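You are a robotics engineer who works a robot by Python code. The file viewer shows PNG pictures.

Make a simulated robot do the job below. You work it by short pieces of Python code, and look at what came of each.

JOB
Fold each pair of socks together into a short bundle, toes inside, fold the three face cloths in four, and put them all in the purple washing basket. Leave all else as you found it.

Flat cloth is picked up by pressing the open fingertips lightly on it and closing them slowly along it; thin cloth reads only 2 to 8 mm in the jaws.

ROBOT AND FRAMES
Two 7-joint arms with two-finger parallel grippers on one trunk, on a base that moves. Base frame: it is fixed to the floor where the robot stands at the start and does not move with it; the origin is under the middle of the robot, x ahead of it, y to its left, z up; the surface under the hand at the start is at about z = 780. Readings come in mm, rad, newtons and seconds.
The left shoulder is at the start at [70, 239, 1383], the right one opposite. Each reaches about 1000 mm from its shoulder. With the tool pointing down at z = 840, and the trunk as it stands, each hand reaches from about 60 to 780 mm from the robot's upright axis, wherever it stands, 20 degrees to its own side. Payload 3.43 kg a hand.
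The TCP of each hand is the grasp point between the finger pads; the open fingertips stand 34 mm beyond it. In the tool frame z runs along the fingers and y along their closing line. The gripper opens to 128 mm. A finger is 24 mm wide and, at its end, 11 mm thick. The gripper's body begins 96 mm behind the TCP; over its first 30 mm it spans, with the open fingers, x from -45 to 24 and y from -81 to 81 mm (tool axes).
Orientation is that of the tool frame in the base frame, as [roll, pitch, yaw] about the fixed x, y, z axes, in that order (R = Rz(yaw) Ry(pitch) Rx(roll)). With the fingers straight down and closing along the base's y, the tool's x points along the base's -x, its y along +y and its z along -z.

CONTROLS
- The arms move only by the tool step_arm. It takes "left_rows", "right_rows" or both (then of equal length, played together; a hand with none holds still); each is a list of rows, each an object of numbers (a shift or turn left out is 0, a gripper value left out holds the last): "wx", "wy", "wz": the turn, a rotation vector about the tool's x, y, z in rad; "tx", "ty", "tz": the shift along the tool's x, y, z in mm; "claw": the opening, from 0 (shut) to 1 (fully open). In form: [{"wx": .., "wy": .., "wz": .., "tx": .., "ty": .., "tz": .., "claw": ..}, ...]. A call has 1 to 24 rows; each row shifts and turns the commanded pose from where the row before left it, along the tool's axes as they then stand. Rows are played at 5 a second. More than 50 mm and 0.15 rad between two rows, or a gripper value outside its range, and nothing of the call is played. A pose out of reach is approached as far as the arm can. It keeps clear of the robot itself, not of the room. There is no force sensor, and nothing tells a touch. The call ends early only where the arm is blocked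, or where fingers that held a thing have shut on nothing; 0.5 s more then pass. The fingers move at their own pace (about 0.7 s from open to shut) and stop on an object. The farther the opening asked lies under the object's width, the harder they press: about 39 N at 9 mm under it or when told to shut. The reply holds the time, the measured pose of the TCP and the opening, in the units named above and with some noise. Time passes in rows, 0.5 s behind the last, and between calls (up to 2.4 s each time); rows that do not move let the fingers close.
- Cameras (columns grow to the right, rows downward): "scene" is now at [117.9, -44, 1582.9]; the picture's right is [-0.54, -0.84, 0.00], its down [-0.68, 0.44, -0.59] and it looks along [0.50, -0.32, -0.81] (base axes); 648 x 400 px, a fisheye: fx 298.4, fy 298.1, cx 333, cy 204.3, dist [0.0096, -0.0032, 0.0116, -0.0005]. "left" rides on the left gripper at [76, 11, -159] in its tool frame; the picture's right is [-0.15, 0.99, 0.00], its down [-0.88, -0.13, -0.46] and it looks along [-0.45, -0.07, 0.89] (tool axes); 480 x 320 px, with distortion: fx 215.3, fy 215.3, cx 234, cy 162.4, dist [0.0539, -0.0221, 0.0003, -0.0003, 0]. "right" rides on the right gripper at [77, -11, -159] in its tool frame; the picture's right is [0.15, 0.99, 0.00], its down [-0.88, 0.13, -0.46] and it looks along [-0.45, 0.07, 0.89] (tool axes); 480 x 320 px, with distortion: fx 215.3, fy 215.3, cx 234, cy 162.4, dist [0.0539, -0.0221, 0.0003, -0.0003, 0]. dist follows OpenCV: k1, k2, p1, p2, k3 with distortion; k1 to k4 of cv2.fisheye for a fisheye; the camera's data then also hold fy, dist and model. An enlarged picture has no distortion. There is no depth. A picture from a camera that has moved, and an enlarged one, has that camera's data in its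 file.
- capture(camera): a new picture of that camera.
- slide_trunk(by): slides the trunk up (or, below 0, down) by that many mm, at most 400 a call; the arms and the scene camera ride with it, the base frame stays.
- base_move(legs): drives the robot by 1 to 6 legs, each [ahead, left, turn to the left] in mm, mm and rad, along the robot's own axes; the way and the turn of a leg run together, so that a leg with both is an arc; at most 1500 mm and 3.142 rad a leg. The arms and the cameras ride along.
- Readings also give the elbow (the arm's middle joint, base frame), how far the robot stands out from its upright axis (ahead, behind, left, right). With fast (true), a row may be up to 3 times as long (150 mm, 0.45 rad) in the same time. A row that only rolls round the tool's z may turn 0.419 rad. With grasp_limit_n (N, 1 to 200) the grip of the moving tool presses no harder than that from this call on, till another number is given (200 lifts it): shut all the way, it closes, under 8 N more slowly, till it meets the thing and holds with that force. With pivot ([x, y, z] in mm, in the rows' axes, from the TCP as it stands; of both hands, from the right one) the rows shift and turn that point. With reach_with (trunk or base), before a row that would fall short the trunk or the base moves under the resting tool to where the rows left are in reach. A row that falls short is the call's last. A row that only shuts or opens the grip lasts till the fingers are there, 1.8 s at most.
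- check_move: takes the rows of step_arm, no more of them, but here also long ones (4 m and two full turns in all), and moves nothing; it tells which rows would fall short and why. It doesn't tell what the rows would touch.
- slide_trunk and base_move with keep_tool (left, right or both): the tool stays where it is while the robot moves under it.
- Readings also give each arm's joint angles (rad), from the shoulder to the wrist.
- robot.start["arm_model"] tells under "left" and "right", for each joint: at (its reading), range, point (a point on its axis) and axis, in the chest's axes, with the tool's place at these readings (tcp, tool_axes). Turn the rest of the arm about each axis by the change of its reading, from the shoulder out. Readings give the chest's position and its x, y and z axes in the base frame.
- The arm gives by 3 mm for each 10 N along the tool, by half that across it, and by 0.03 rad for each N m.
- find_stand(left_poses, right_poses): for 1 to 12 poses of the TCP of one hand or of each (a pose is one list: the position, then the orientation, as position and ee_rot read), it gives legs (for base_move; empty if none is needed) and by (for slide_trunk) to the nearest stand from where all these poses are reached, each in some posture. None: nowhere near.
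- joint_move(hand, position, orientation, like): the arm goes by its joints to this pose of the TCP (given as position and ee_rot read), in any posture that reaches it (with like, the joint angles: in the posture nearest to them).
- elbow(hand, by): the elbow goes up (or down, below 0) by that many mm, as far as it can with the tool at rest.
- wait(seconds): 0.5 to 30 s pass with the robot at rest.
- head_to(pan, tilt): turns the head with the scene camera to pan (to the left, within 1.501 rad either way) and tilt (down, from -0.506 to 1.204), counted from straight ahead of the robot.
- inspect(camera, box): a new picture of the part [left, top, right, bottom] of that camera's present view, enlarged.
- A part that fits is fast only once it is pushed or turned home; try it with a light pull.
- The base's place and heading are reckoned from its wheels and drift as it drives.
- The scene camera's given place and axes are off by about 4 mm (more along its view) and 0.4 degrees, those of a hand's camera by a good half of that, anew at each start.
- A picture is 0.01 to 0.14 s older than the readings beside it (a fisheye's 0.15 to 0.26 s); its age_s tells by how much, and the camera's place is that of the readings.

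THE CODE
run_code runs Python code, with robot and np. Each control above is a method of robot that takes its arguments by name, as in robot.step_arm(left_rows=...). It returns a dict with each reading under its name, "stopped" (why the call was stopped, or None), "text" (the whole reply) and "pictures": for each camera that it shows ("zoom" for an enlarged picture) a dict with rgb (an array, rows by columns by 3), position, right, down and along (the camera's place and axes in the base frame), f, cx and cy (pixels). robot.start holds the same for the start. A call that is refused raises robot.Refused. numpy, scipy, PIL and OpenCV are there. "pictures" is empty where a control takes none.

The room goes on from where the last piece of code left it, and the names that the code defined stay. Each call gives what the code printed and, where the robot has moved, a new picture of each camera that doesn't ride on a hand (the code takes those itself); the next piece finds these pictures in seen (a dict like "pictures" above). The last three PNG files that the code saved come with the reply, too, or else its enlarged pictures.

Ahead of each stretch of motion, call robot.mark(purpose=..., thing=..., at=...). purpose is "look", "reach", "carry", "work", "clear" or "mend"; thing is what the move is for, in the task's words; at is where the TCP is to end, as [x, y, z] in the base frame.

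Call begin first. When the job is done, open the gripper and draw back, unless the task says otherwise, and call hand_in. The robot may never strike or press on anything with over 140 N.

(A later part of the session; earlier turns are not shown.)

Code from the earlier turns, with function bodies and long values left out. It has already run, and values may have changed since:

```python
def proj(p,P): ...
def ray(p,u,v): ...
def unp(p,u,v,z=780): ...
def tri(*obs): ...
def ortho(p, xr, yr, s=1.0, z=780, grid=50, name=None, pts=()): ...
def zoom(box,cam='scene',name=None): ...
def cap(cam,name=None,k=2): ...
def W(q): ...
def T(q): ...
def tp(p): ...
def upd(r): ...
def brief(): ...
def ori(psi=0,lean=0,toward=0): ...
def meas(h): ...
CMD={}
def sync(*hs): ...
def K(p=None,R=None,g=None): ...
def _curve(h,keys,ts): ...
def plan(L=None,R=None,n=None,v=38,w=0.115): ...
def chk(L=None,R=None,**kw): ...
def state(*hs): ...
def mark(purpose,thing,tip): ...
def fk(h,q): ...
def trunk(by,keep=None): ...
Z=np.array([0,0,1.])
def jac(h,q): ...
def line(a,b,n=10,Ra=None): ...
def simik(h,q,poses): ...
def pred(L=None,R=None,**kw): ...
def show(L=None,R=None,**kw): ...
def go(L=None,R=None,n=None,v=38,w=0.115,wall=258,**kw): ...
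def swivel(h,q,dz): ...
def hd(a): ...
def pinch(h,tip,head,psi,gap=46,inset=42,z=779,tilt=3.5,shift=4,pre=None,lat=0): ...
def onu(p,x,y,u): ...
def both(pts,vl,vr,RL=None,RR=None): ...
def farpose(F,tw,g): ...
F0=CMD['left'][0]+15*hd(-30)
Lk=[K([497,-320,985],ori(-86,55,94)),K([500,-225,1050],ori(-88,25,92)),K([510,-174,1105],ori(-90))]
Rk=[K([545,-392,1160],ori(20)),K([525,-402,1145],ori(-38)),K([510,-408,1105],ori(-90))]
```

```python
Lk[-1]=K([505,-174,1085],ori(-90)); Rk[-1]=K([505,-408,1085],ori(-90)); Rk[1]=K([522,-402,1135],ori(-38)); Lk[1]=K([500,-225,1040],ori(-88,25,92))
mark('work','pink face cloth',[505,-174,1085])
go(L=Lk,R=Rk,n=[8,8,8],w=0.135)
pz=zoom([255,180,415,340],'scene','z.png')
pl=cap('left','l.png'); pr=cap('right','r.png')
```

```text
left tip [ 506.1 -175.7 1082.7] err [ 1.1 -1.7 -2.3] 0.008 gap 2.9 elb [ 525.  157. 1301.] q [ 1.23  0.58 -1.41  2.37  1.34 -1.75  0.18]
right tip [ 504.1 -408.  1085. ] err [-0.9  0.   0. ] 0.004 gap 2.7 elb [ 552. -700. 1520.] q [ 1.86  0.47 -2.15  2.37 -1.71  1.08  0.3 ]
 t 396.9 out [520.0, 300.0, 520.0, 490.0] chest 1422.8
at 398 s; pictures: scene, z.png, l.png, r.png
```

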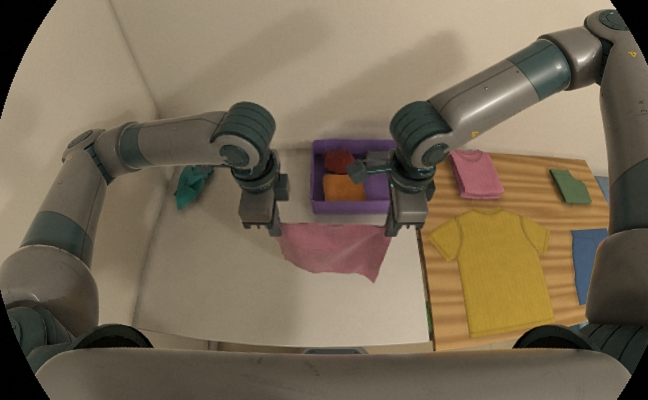

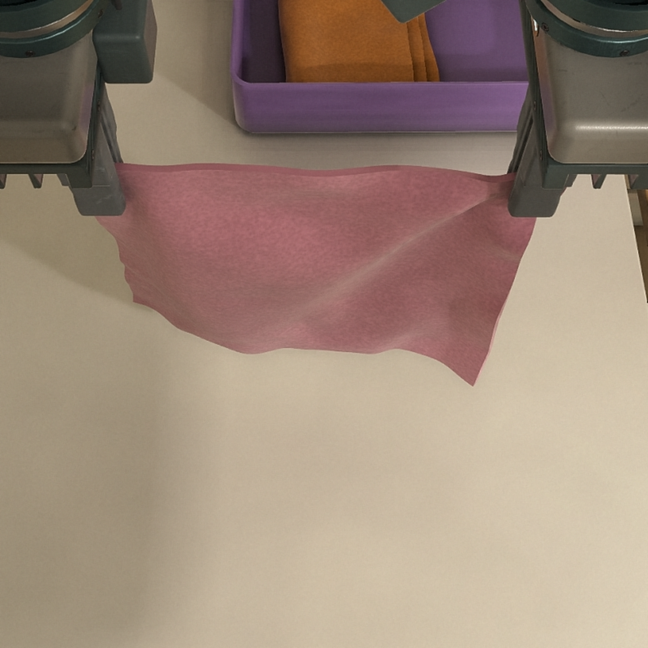

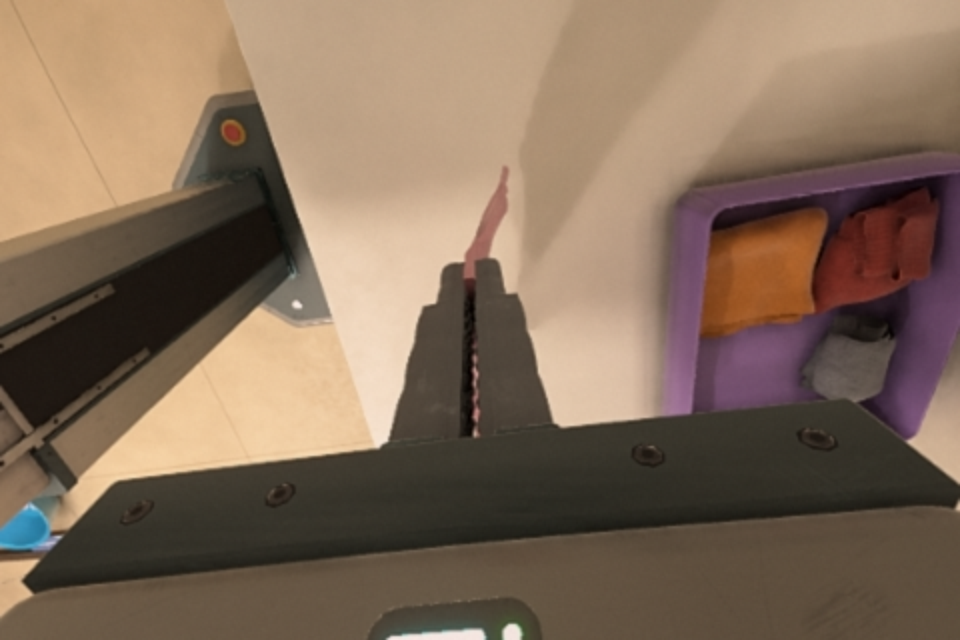

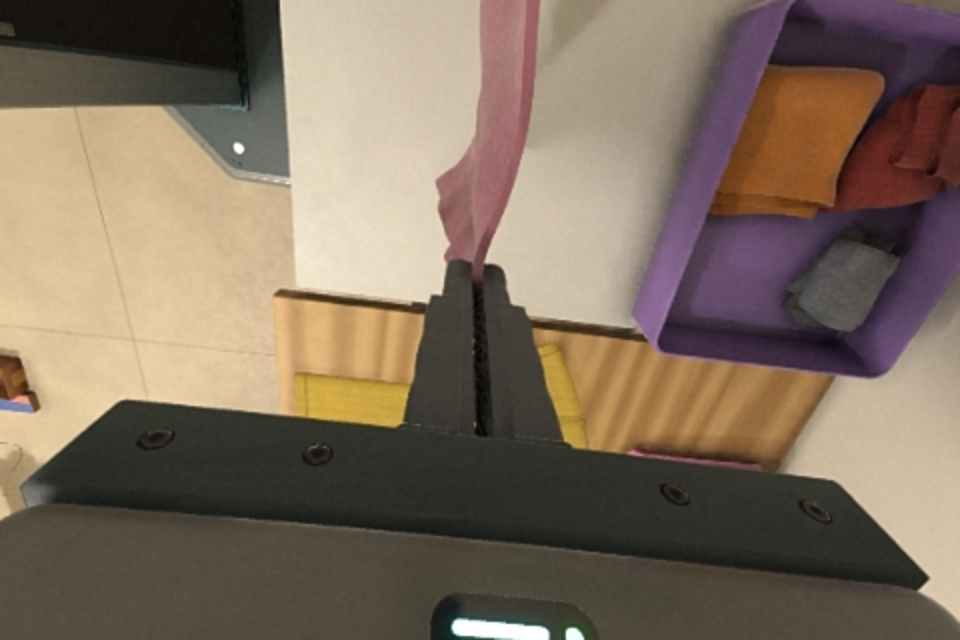

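```python
print(tri((tp(pz),135,301),(tp(pl),505/2,168/2)))
print(tri((tp(pz),474,385),(tp(pr),437/2,182/2)))
for z in (830,840,850): print(z,unp(tp(pz),135,301,z).round(),unp(tp(pz),474,385,z).round(),unp(tp(pz),300,350,z).round(),unp(tp(pl),505/2,168/2,z).round(),unp(tp(pr),437/2,182/2,z).round())
```

```text
(array([ 543.43115847, -157.43079207,  835.77509059]), [3.7, 3.7])
(array([ 473.59217782, -403.33594595,  843.72430378]), [1.2, 1.2])
830 [ 543. -154.  830.] [ 478. -407.  830.] [ 504. -280.  830.] [ 546. -161.  830.] [ 473. -404.  830.]
840 [ 539. -156.  840.] [ 475. -405.  840.] [ 501. -280.  840.] [ 546. -160.  840.] [ 473. -403.  840.]
850 [ 535. -157.  850.] [ 472. -404.  850.] [ 497. -280.  850.] [ 545. -158.  850.] [ 474. -401.  850.]
at 398 s; pictures: none, as the robot has not moved
```

```python
pts=[(480,1045),(525,1012),(585,962),(640,912),(672,880)]
Lk,Rk=both(pts,-172,-408)
if show(Lk,Rk,n=[2,3,4,4,3]):
    mark('work','pink face cloth',[672,-172,880])
    go(L=Lk,R=Rk,n=[2,3,4,4,3])
    pz=zoom([265,175,415,305],'scene','z.png')
    pl=cap('left','l.png'); pr=cap('right','r.png')
```

```text
left elbow v 119.0 165.0 zmin 1227.0 end [ 514.  119. 1227.] q end [ 1.05  0.48 -1.53  1.61  1.1  -1.39 -0.4 ] |q|max [1.19 0.6  1.53 2.41 1.3  1.75 0.4 ]
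right elbow v -694.0 -648.0 zmin 1373.0 end [ 579. -648. 1373.] q end [ 1.5   0.34 -2.25  1.61 -1.7   0.87 -0.23] |q|max [1.82 0.46 2.26 2.41 1.88 1.08 0.4 ]
rows 16 every row is in reach
left tip [ 673.8 -172.4  878.7] err [ 1.8 -0.4 -1.3] 0.008 gap 2.9 elb [ 511.  119. 1225.] q [ 1.04  0.48 -1.52  1.62  1.08 -1.39 -0.4 ]
right tip [ 671.3 -408.5  880. ] err [-0.7 -0.5  0. ] 0.007 gap 2.7 elb [ 573. -660. 1359.] q [ 1.46  0.37 -2.19  1.62 -1.76  0.92 -0.22]
 t 401.6 out [640.0, 300.0, 480.0, 450.0] chest 1422.7
at 402 s; pictures: scene, z.png, l.png, r.png
```

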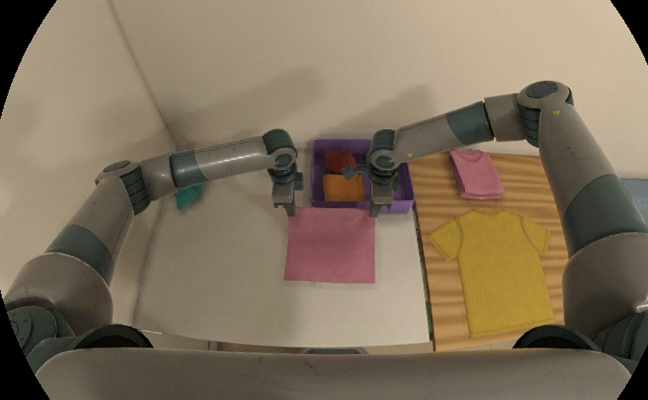

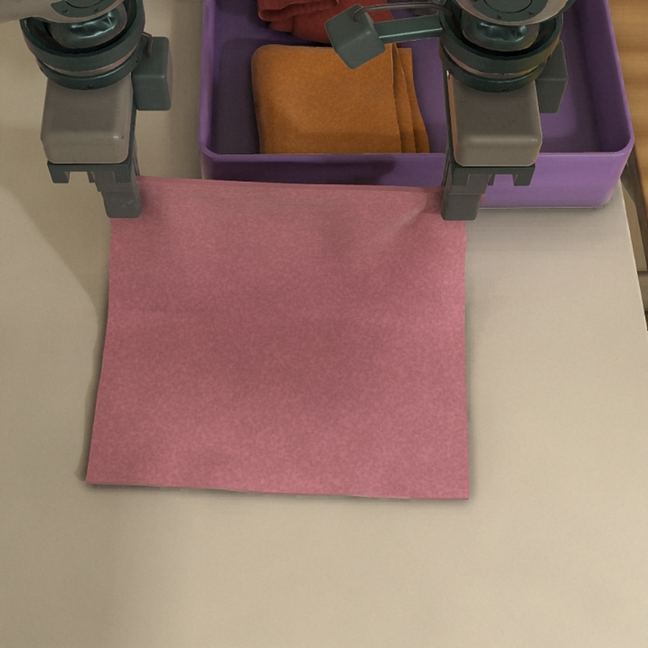

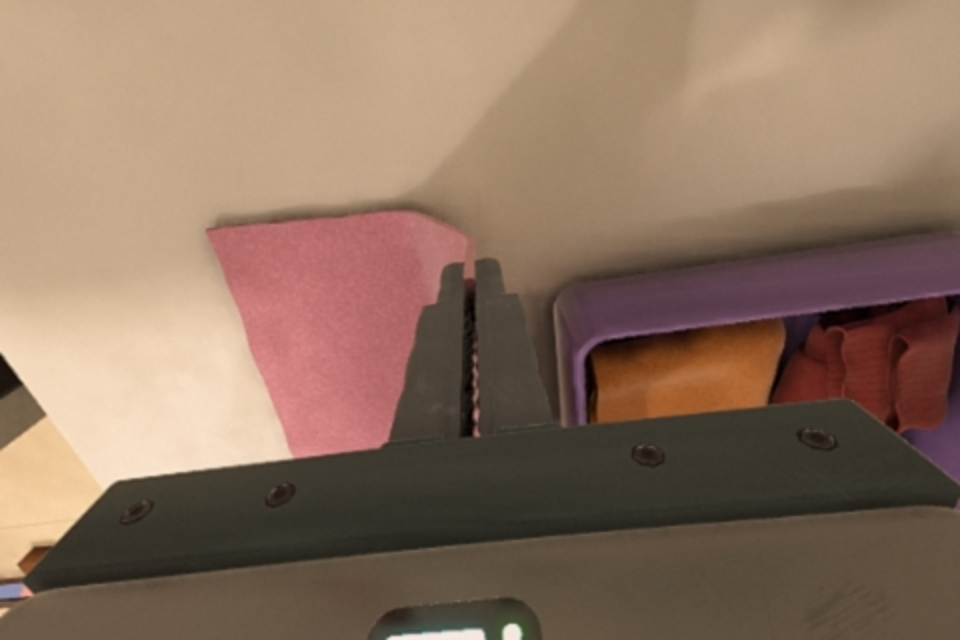

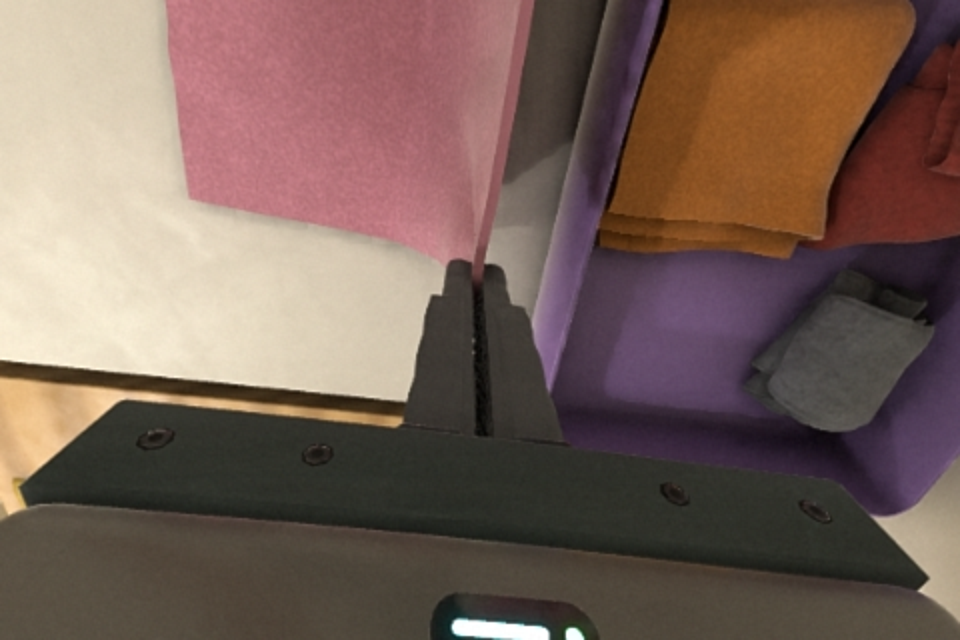

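```python
print(unp(tp(pl),207/2,230/2,783).round(1),unp(tp(pr),190/2,197/2,783).round(1),unp(tp(pz),87,482,783).round(1),unp(tp(pz),468,497,783).round(1))
print('left edge',[unp(tp(pl),x/2,y/2,783).round(1).tolist() for x,y in ((300,220),(380,211),(410,210))])
print('right edge',[unp(tp(pr),x/2,y/2,783).round(1).tolist() for x,y in ((260,213),(330,229),(390,241))])
print('top edge', [onu(tp(pz),x,y,666).round(1).tolist() for x,y in ((140,177),(290,183),(443,188),(485,190),(112,217),(466,222))])
print(onu(tp(pr),500/2,150/2,672),onu(tp(pr),530/2,10/2,672))
zl=zoom([200,95,270,165],'left','l.png')
pz2=zoom([275,195,315,235],'scene','z.png');pz3=zoom([355,195,395,235],'scene','z3.png')
```

```text
[ 502.9 -147.2  783. ] [ 491.1 -412.8  783. ] [ 497.9 -147.4  783. ] [ 487.1 -413.4  783. ]
left edge [[565.3, -149.1, 783.0], [618.8, -150.7, 783.0], [638.5, -152.8, 783.0]]
right edge [[534.0, -416.5, 783.0], [579.2, -420.3, 783.0], [619.6, -422.7, 783.0]]
top edge [[666.0, -12.7, 963.0], [666.0, -112.1, 999.5], [666.0, -202.0, 1033.8], [666.0, -224.9, 1041.9], [666.0, 14.7, 899.4], [666.0, -218.9, 1003.4]]
[ 672.  -112.7 1557.9] [ 672.  -322.6 2071.3]
at 402 s; pictures: l.png, z.png, z3.png
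```

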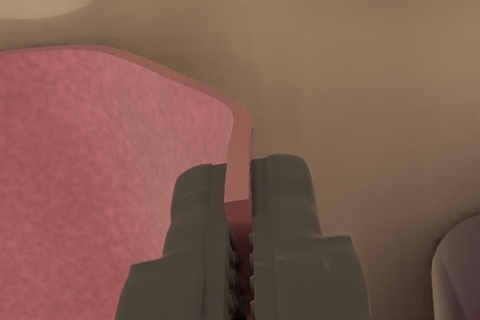

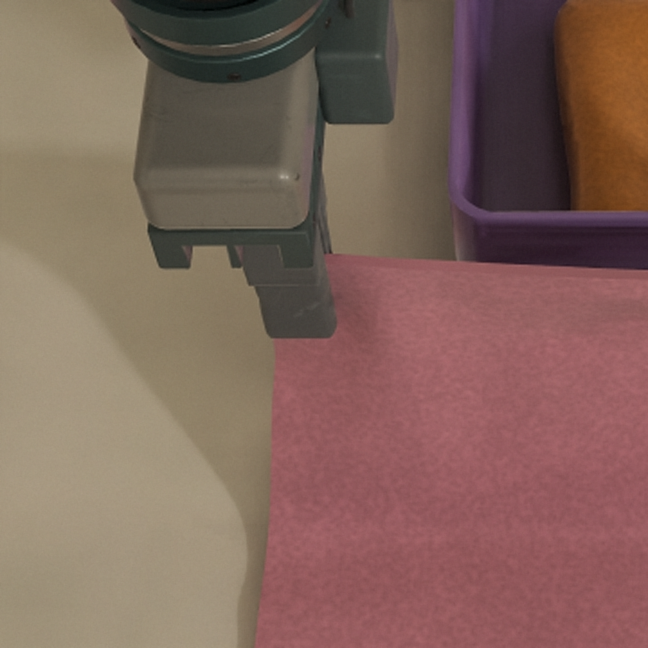

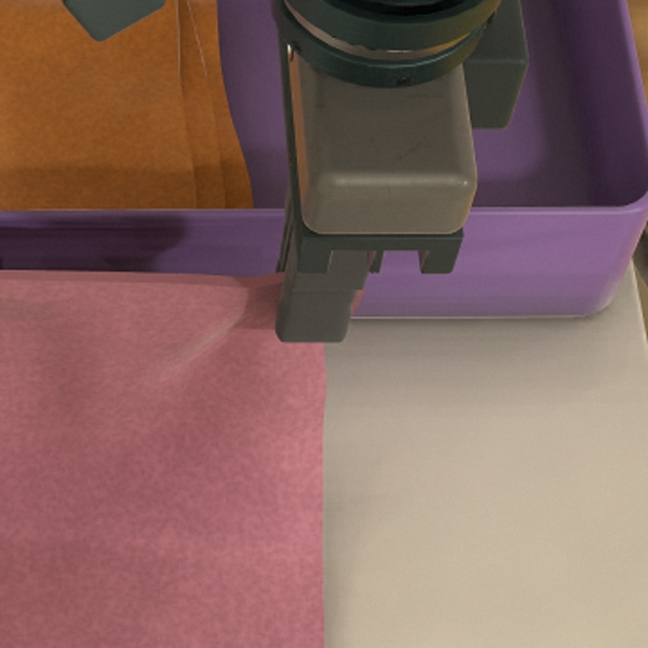

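```python
ubl,ubr=503,491.5
arc=[(122,882,0,0.35),(72,862,6,0.7),(41,828,12,1),(30,801,15,1)]
Lk=[K([ubl+a+(1 if f==1 else 0),-172+f*10,z],ori(-90-2.5*f,l,180)) for a,z,l,f in arc]
Rk=[K([ubr+a-(5 if f==1 else 0),-408+f*10,z],ori(-90-2.5*f,l,180)) for a,z,l,f in arc]
if show(Lk,Rk,n=[3,3,3,3]):
    mark('work','pink face cloth',Lk[-1][0])
    go(L=Lk,R=Rk,n=[3,3,3,3])
    pz=zoom([275,210,395,310],'scene','z.png')
    pl=cap('left','l.png'); pr=cap('right','r.png')
```

```text
left elbow v 125.0 165.0 zmin 1154.0 end [ 432.  163. 1154.] q end [ 0.78  0.59 -1.7   2.    0.45 -1.38 -0.02] |q|max [1.04 0.6  1.7  2.02 1.08 1.43 0.38]
right elbow v -674.0 -662.0 zmin 1249.0 end [ 539. -665. 1249.] q end [ 1.18  0.38 -2.28  2.02 -2.63  1.18  0.58] |q|max [1.47 0.41 2.28 2.04 2.63 1.18 0.58]
rows 12 every row is in reach
left tip [ 535.4 -163.1  798.8] err [ 1.4 -1.1 -2.2] 0.009 gap 2.9 elb [ 430.  160. 1154.] q [ 0.78  0.59 -1.7   1.99  0.44 -1.37 -0.01]
right tip [ 516.1 -398.4  801.2] err [-0.4 -0.4  0.2] 0.007 gap 2.7 elb [ 529. -673. 1238.] q [ 1.15  0.4  -2.24  2.01 -2.64  1.22  0.54]
 t 404.5 out [520.0, 300.0, 520.0, 460.0] chest 1422.8
at 404 s; pictures: scene, z.png, l.png, r.png
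```

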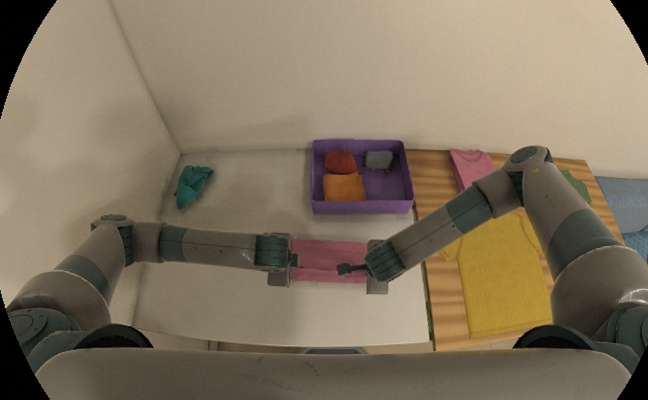

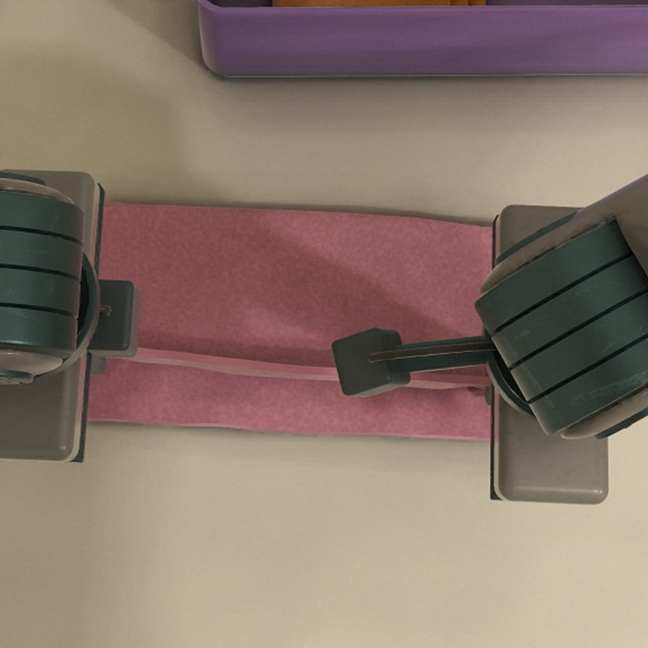

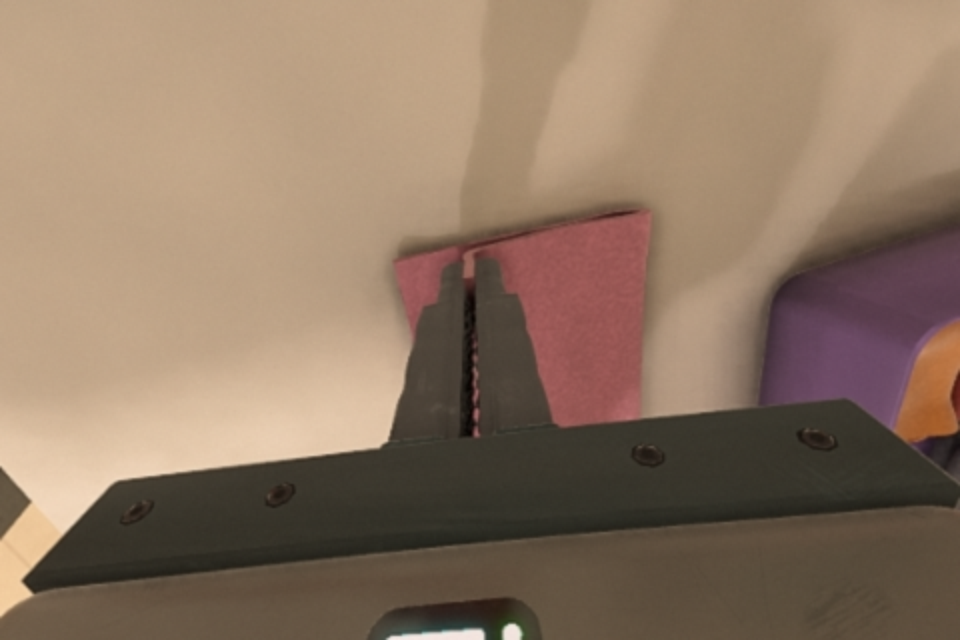

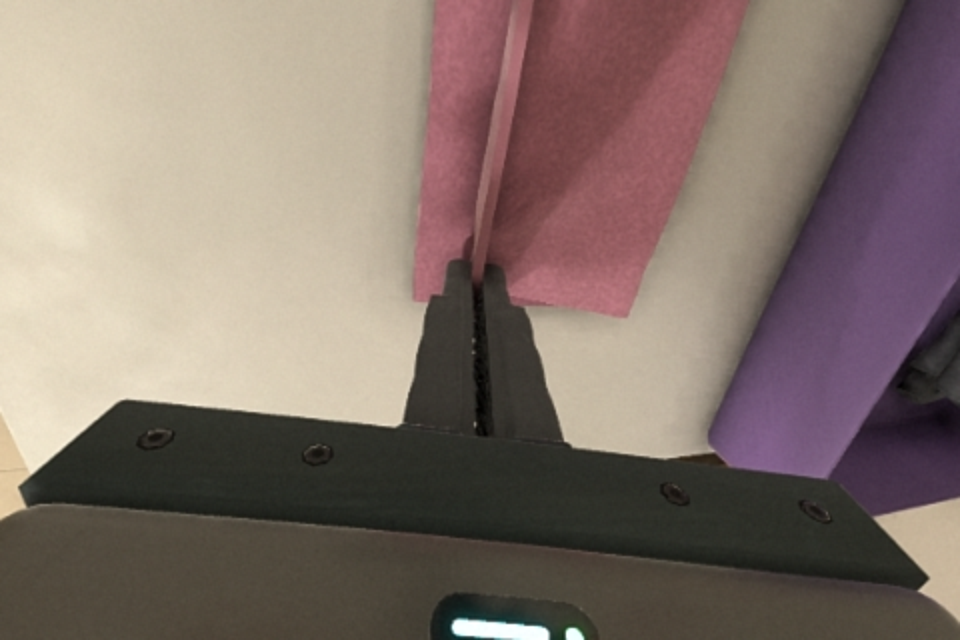

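```python
print('L corner',unp(tp(pl),394/2,262/2,783).round(1),'fold',unp(tp(pl),651/2,211/2,787).round(1))
print('R corner',unp(tp(pr),414/2,300/2,783).round(1),'fold',unp(tp(pr),628/2,317/2,787).round(1))
print('top edge mid', tri((tp(pz),300,370),(tp(pr),515/2,40/2)))
```

```text
L corner [ 504.7 -148.   783. ] fold [ 642.4 -155.9  787. ]
R corner [ 493.6 -414.5  783. ] fold [ 624.9 -426.7  787. ]
top edge mid (array([ 573.44369243, -282.56292717,  657.5142654 ]), [2.8, 2.8])
at 404 s; pictures: none, as the robot has not moved
```

```python
pL=CMD['left'][0].copy(); pR=CMD['right'][0].copy()
Lk=[K(pL+[-3,0,0],None,26),K(pL+[-24,0,8]),K(pL+[-40,12,45],ori(-88,8,180)),K([500,-60,900],ori(-55),36)]
Rk=[K(pR+[-3,0,0],None,26),K(pR+[-24,0,8]),K(pR+[-38,0,45],ori(-88,8,180)),K([520,-330,890],ori(-55),41)]
if show(Lk,Rk,n=[2,2,2,5]):
    mark('clear','pink face cloth',Lk[-1][0])
    go(L=Lk,R=Rk,n=[2,2,2,5])
    pz=zoom([275,210,395,310],'scene','z.png')
    pl=cap('left','l.png'); pr=cap('right','r.png')
```

```text
left elbow v 163.0 258.0 zmin 1151.0 end [ 391.  258. 1218.] q end [ 0.81  0.87 -1.43  2.2   0.91 -1.5   0.37] |q|max [0.81 0.87 1.72 2.21 0.91 1.51 0.37]
right elbow v -675.0 -589.0 zmin 1238.0 end [ 590. -589. 1367.] q end [ 1.49  0.2  -2.28  1.99 -2.01  0.96 -0.23] |q|max [1.49 0.41 2.28 2.16 2.66 1.26 0.59]
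rows 12 every row is in reach
left tip [500.5 -60.3 898.2] err [ 0.5 -0.3 -1.8] 0.007 gap 35.9 elb [ 390.  256. 1219.] q [ 0.81  0.88 -1.44  2.21  0.9  -1.48  0.38]
right tip [ 519.6 -329.6  889.3] err [-0.4  0.4 -0.7] 0.008 gap 40.7 elb [ 584. -607. 1342.] q [ 1.43  0.24 -2.2   2.   -2.04  1.05 -0.25]
 t 407.6 out [570.0, 300.0, 620.0, 390.0] chest 1421.8
at 408 s; pictures: scene, z.png, l.png, r.png
```

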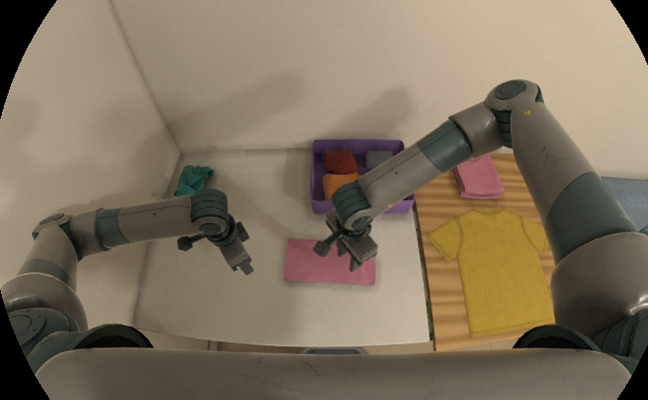

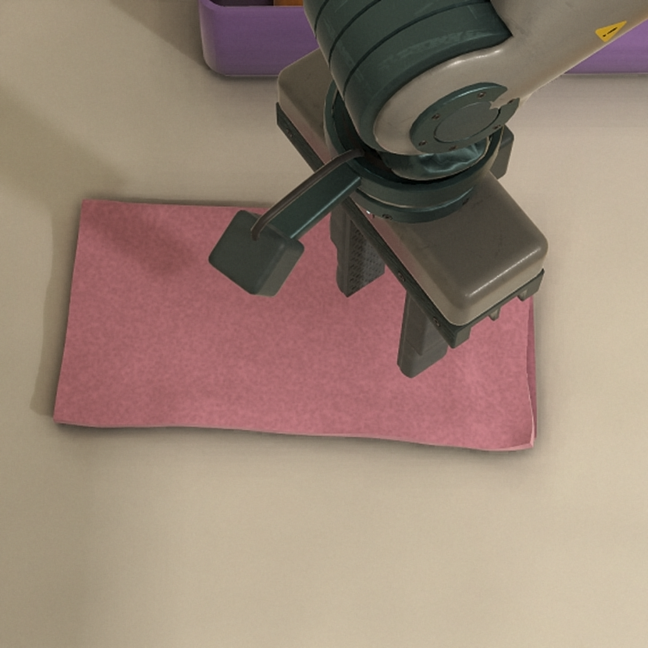

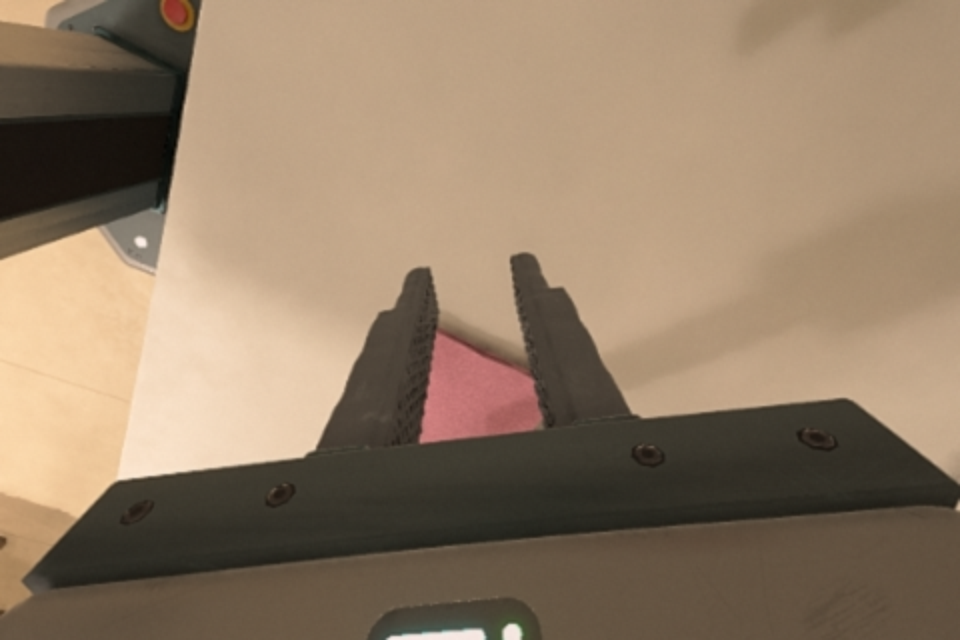

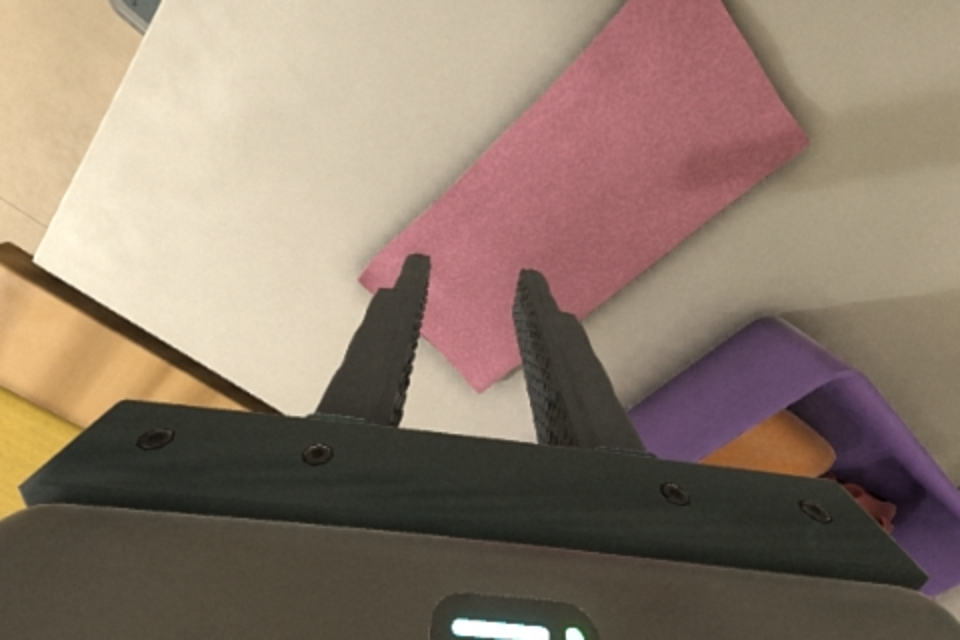

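```python
for nm,(x,y) in dict(NL=(55,421),FL=(83,200),NR=(533,448),Rb=(537,400),Rt=(527,370),Lm=(67,310)).items(): print(nm,(unp(tp(pz),x,y,786)+[5,0,0]).round(1))
for nm,(x,y) in dict(FL=(809,143),FR=(482,393),NR=(359,279)).items(): print(nm,unp(tp(pr),x/2,y/2,786).round(1))
for lean in (20,28,35):
    print(lean); show(R=[K([560,-405,800],ori(-3,5,-93)),K([566,-290,880],ori(-3,lean/2,87)),K([572,-185,805],ori(-3,lean,87)),K([572,-160,815],ori(-3,lean,87))])
```

```text
NL [ 499.9 -147.3  786. ]
FL [ 635.4 -151.9  786. ]
NR [ 484.8 -411.5  786. ]
Rb [ 511.8 -415.8  786. ]
Rt [ 529.2 -411.5  786. ]
Lm [ 565.2 -148.3  786. ]
FL [ 640.  -144.7  786. ]
FR [ 624.6 -423.5  786. ]
NR [ 487. -411.  786.]
20
right elbow v -634.0 -342.0 zmin 1263.0 end [ 523. -342. 1263.] q end [ 1.2  -0.39 -2.22  0.99 -1.62  1.32 -1.58] |q|max [1.58 0.39 2.52 1.98 2.14 1.32 1.58]
rows 17 right hand would fall short: row 16, 17 (row 16: the arm would meet the other arm; short by 19.0 mm and 0.017 rad; the last pose is in reach with the trunk moved by -250.0 mm; with reach_with the robot looks for a place from which the rows are in reach)
28
right elbow v -634.0 -308.0 zmin 1233.0 end [ 487. -308. 1233.] q end [ 1.08 -0.47 -2.16  0.75 -1.7   1.51 -1.7 ] |q|max [1.57 0.47 2.53 1.98 2.14 1.51 1.7 ]
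rows 17 right hand would fall short: row 15, 16, 17 (row 15: the arm would meet the other arm; short by 21.0 mm and 0.035 rad; the last pose is in reach with the trunk moved by -250.0 mm; with reach_with the robot looks for a place from which the rows are in reach)
35
right elbow v -634.0 -254.0 zmin 1212.0 end [ 427. -254. 1212.] q end [ 0.94 -0.63 -2.19  0.36 -1.77  1.61 -1.89] |q|max [1.57 0.63 2.53 1.98 2.14 1.61 1.89]
rows 17 right hand would fall short: row 15, 16, 17 (row 15: the arm would meet the other arm; short by 39.0 mm and 0.07 rad; the last pose is in reach with the trunk moved by -250.0 mm; with reach_with the robot looks for a place from which the rows are in reach)
at 408 s; pictures: scene
```

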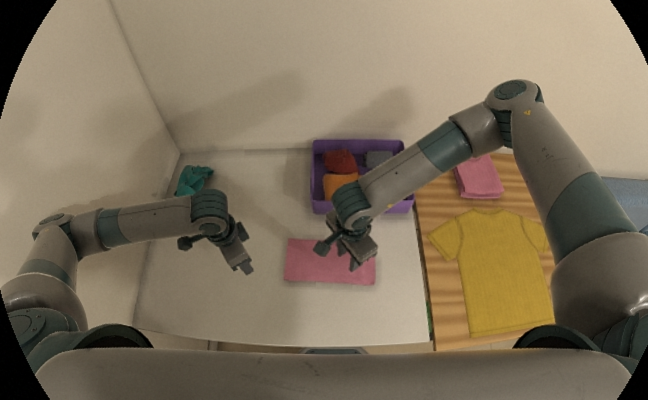

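```python
pg=zoom([165,155,225,215],'scene','z.png')
```

```text
at 408 s; pictures: z.png
```

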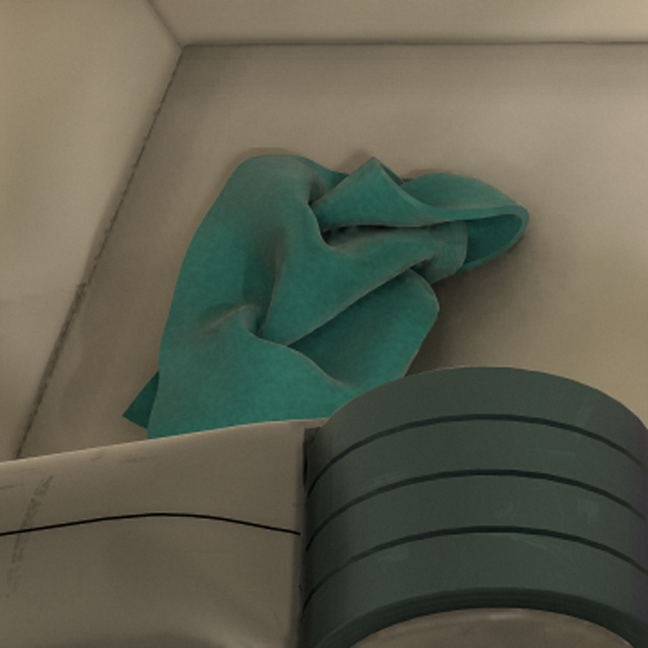

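```python
Lk=[K([620,-20,900],ori(-20)),K([730,110,895],ori(30)),K([750,250,860],ori(75,4,-90))]
for h,(E,Q) in pred(Lk,None,n=[5,7,7]).items(): print(E.round()[::2]); print(Q[-1].round(2))
```

```text
[[ 395.  258. 1219.]
 [ 402.  254. 1221.]
 [ 411.  248. 1222.]
 [ 416.  244. 1223.]
 [ 420.  243. 1226.]
 [ 423.  242. 1228.]
 [ 424.  242. 1230.]
 [ 421.  246. 1232.]
 [ 417.  248. 1230.]
 [ 418.  245. 1228.]
 [ 422.  241. 1226.]]
[ 0.86  0.8  -1.02  1.01  1.09 -1.33  1.45]
at 408 s; pictures: none, as the robot has not moved
```

```python
head=86.5; d=hd(head); edge=np.array([556,-419,0.]); c=edge+(37-20.5)*d
Rm=ori(-3.5,5,head+180)
Lk=[K([620,-20,900],ori(-20)),K([730,110,895],ori(30)),K([742,240,870],ori(75,4,-90),40)]
Rk=[K([535,-360,880],ori(-36)),K(c+845*Z+[-4,5,0],ori(-12,3,head+180)),K(c+806*Z,Rm,41)]
if show(Lk,Rk,n=[5,7,7]):
    mark('reach','pink face cloth',c+806*Z)
    go(L=Lk,R=Rk,n=[5,7,7])
    pl=cap('left','l.png'); pr=cap('right','r.png')
```

```text
left elbow v 241.0 258.0 zmin 1219.0 end [ 414.  250. 1229.] q end [ 0.85  0.83 -1.02  1.1   1.09 -1.36  1.5 ] |q|max [0.88 0.87 1.42 2.17 1.13 1.49 1.5 ]
right elbow v -641.0 -608.0 zmin 1340.0 end [ 576. -638. 1340.] q end [ 1.43  0.31 -2.48  1.82 -2.13  0.64 -1.23] |q|max [1.49 0.32 2.48 1.99 2.13 1.03 1.23]
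rows 21 every row is in reach
left tip [741.2 240.6 869.3] err [-0.8  0.6 -0.7] 0.008 gap 38.9 elb [ 410.  248. 1231.] q [ 0.84  0.84 -1.01  1.1   1.09 -1.34  1.51]
right tip [ 556.9 -402.8  805.4] err [-0.1 -0.2 -0.6] 0.006 gap 40.7 elb [ 541. -694. 1284.] q [ 1.26  0.45 -2.19  1.82 -2.15  0.87 -1.42]
 t 413.0 out [710.0, 300.0, 620.0, 480.0] chest 1423.4
at 413 s; pictures: scene, l.png, r.png
```

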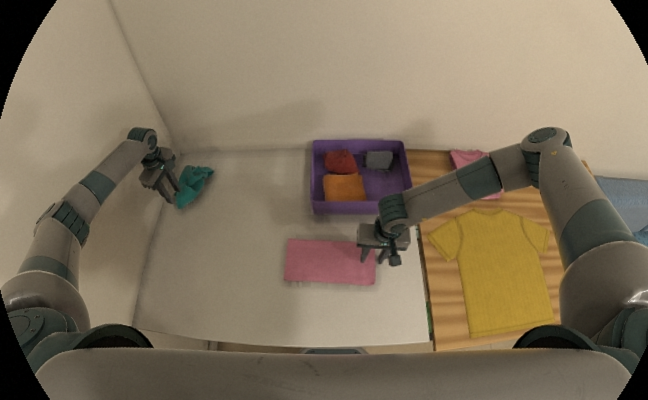

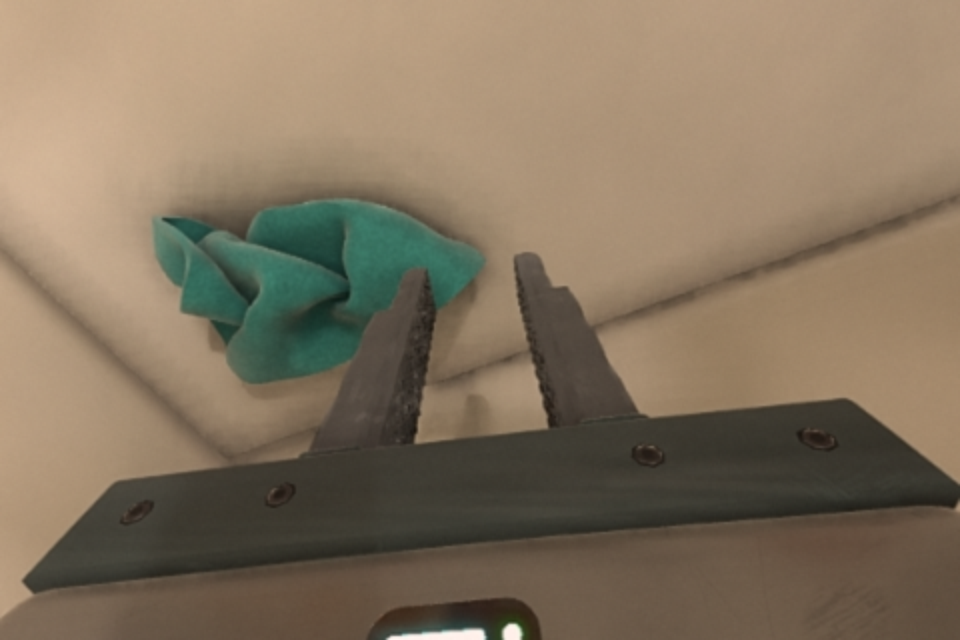

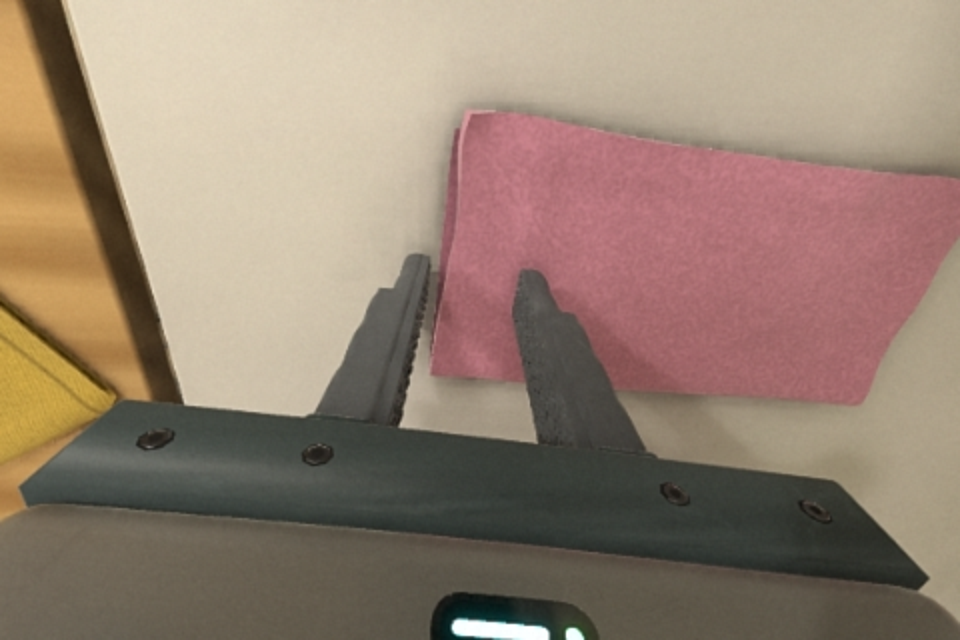

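```python
print([unp(tp(pr),x/2,y/2,784).round(1).tolist() for x,y in ((456,130),(444,230),(438,290),(431,374),(866,403),(958,178))])
mark('work','pink face cloth',c+780*Z)
cc=pinch('right',[556,-419],head,-3.5,gap=41,inset=37,z=780,tilt=5,shift=14)
pr=cap('right','r.png'); print(cc)
```

```text
[[491.5, -411.0, 784.0], [537.2, -413.9, 784.0], [570.0, -415.4, 784.0], [624.5, -416.9, 784.0], [640.4, -124.0, 784.0], [496.5, -152.1, 784.0]]
right tip [ 558.6 -389.   784.4] err [ 0.7 -0.5  4.4] 0.009 gap 8.6 elb [ 541. -678. 1266.] q [ 1.22  0.41 -2.18  1.75 -2.16  0.86 -1.43]
 t 420.6 out [710.0, 300.0, 620.0, 470.0] chest 1423.4
[ 557.86198046 -388.55688865    0.        ]
at 421 s; pictures: scene, r.png
```

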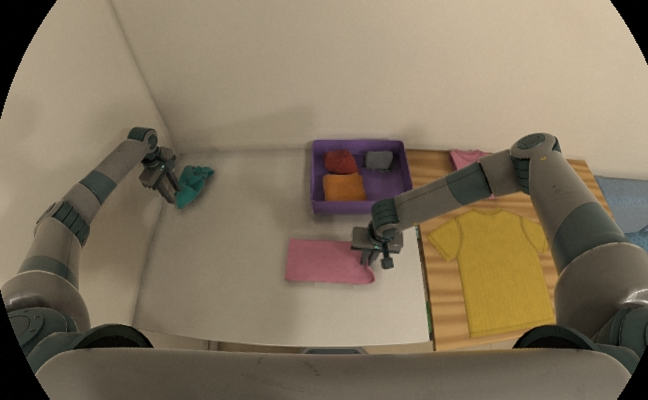

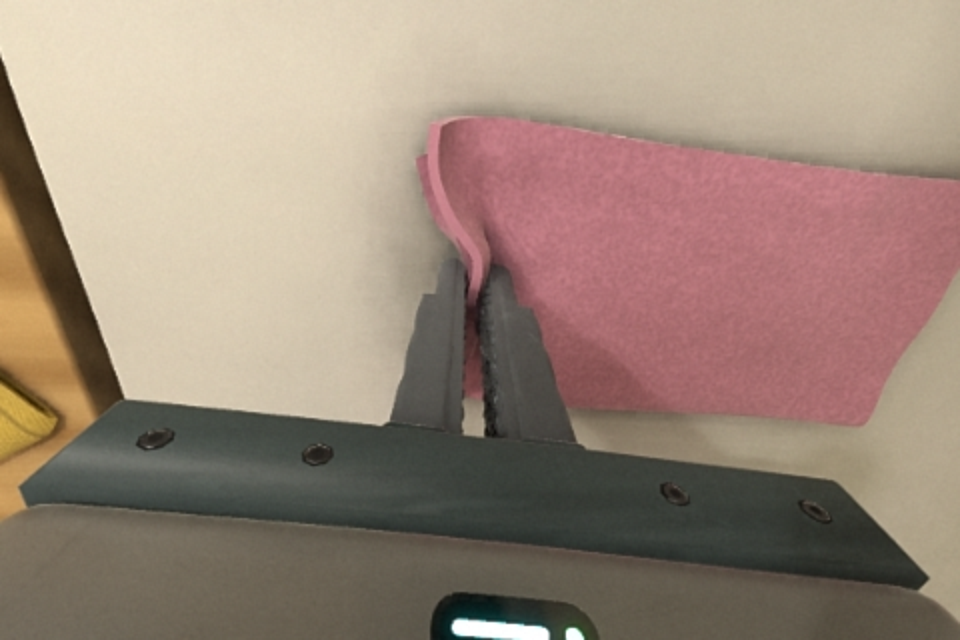

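```python
print(tri((tp(pz),83,200),(tp(pr),866/2,426/2)))
arc=[(-372,825,-3),(-335,860,3),(-285,872,9),(-238,858,15),(-203,828,20),(-186,807,22)]
Rk=[K([558+0.061*(v+389),v,z],ori(-3.5,l,86.5)) for v,z,l in arc]
if show(R=Rk,n=[2]*6):
    mark('work','pink face cloth',Rk[-1][0])
    go(R=Rk,n=[2]*6)
    pr=cap('right','r.png'); pz=zoom([265,210,365,310],'scene','z.png')
```

```text
(array([ 625.93112219, -154.89891975,  801.01289174]), [2.6, 2.6])
right elbow v -670.0 -370.0 zmin 1234.0 end [ 521. -370. 1234.] q end [ 1.12 -0.31 -2.08  1.02 -1.79  1.43 -1.58] |q|max [1.35 0.4  2.18 1.83 2.12 1.43 1.58]
rows 12 every row is in reach
right tip [ 571.3 -185.9  807. ] err [0.9 0.1 0. ] 0.005 gap 7.3 elb [ 520. -377. 1228.] q [ 1.1  -0.3  -2.06  1.03 -1.83  1.45 -1.57]
 t 424.5 out [710.0, 300.0, 630.0, 310.0] chest 1422.7
at 425 s; pictures: scene, r.png, z.png
```

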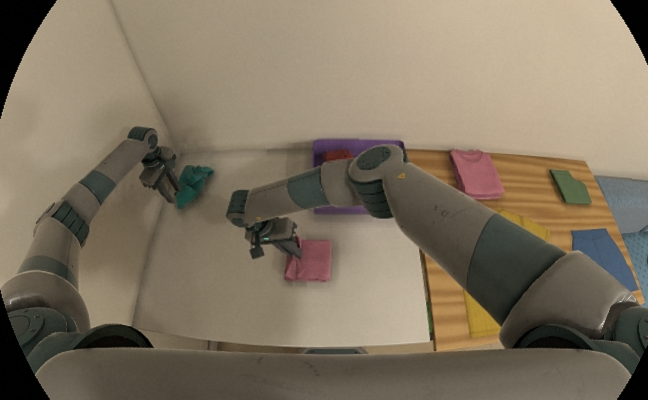

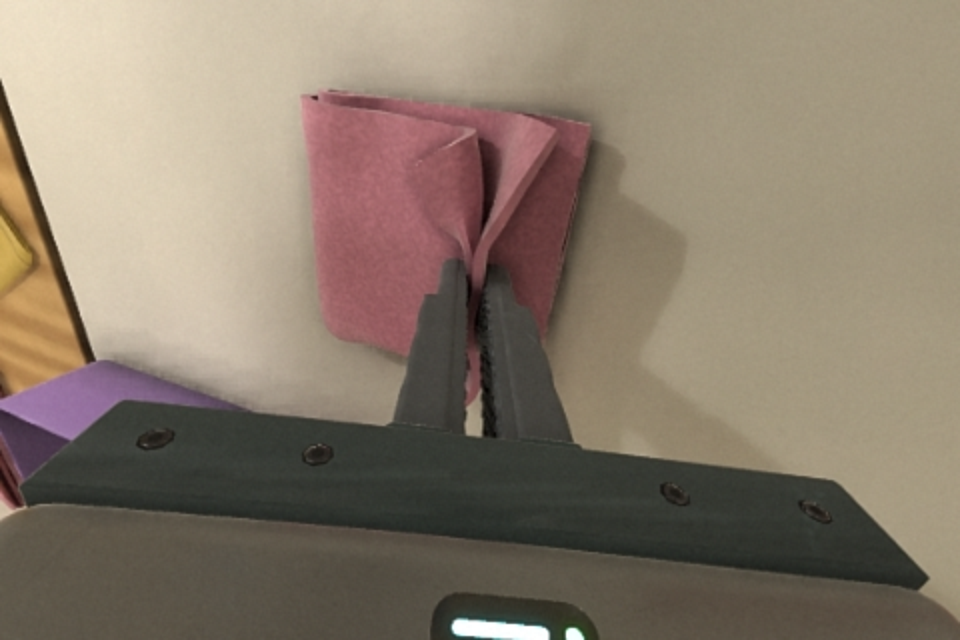

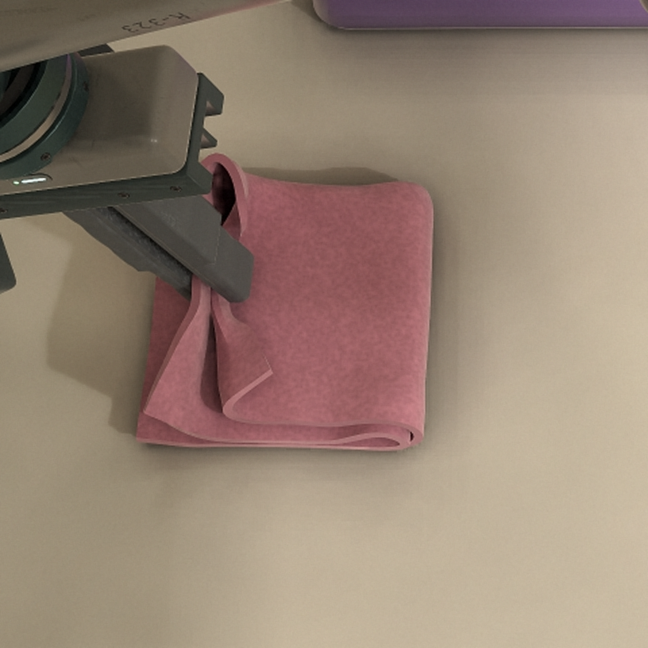

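```python
print('bottom corner',tri((tp(pz),137,438),(tp(pr),592/2,123/2)), unp(tp(pr),592/2,123/2,786))
print('inner corner',tri((tp(pz),143,412),(tp(pr),557/2,127/2)))
print('spine near',tri((tp(pz),424,430),(tp(pr),303/2,96/2)))
print('dogear tip',tri((tp(pz),271,372),(tp(pr),408/2,165/2)))
print('dogear fold',tri((tp(pz),224,410),(tp(pr),476/2,130/2)))
print('spine far',unp(tp(pz),433,200,795))
```

```text
bottom corner (array([ 497.49386201, -145.96706127,  779.7444797 ]), [0.1, 0.1]) [ 497.40999765 -145.07271808  786.        ]
inner corner (array([ 499.34794572, -153.65963245,  812.933682  ]), [0.6, 0.6])
spine near (array([ 496.83154553, -281.6256227 ,  798.30998541]), [1.5, 1.5])
dogear tip (array([ 517.53447531, -211.86973156,  819.62625532]), [2.1, 2.1])
dogear fold (array([ 503.46156315, -189.27532474,  803.82348947]), [0.6, 0.6])
spine far [ 613.14142783 -285.04709256  795.        ]
at 425 s; pictures: none, as the robot has not moved
```

```python
p0=CMD['right'][0].copy()
Rk=[K(p0+[0,0,1],ori(-3.5,18,86.5),30),K([556,-165,804],ori(-3.5,12,86.5)),K([550,-135,808],ori(-3.5,8,86.5)),K([562,-140,850],ori(-3.5,6,86.5),44)]
if show(R=Rk,n=[2,2,2,2]):
    mark('work','pink face cloth',Rk[-1][0])
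    go(R=Rk,n=[2,2,2,2])
    pr=cap('right','r.png'); pz=zoom([265,210,365,310],'scene','z.png')
```

```text
right elbow v -424.0 -383.0 zmin 1226.0 end [ 551. -424. 1252.] q end [ 1.18 -0.17 -1.94  1.34 -1.89  1.31 -1.45] |q|max [1.18 0.27 2.05 1.34 1.91 1.43 1.56]
rows 8 every row is in reach
right tip [ 562.5 -140.1  849.3] err [ 0.5 -0.1 -0.7] 0.01 gap 44.5 elb [ 550. -424. 1254.] q [ 1.18 -0.18 -1.96  1.33 -1.89  1.3  -1.43]
 t 426.7 out [710.0, 300.0, 630.0, 300.0] chest 1422.7
at 427 s; pictures: scene, r.png, z.png
```

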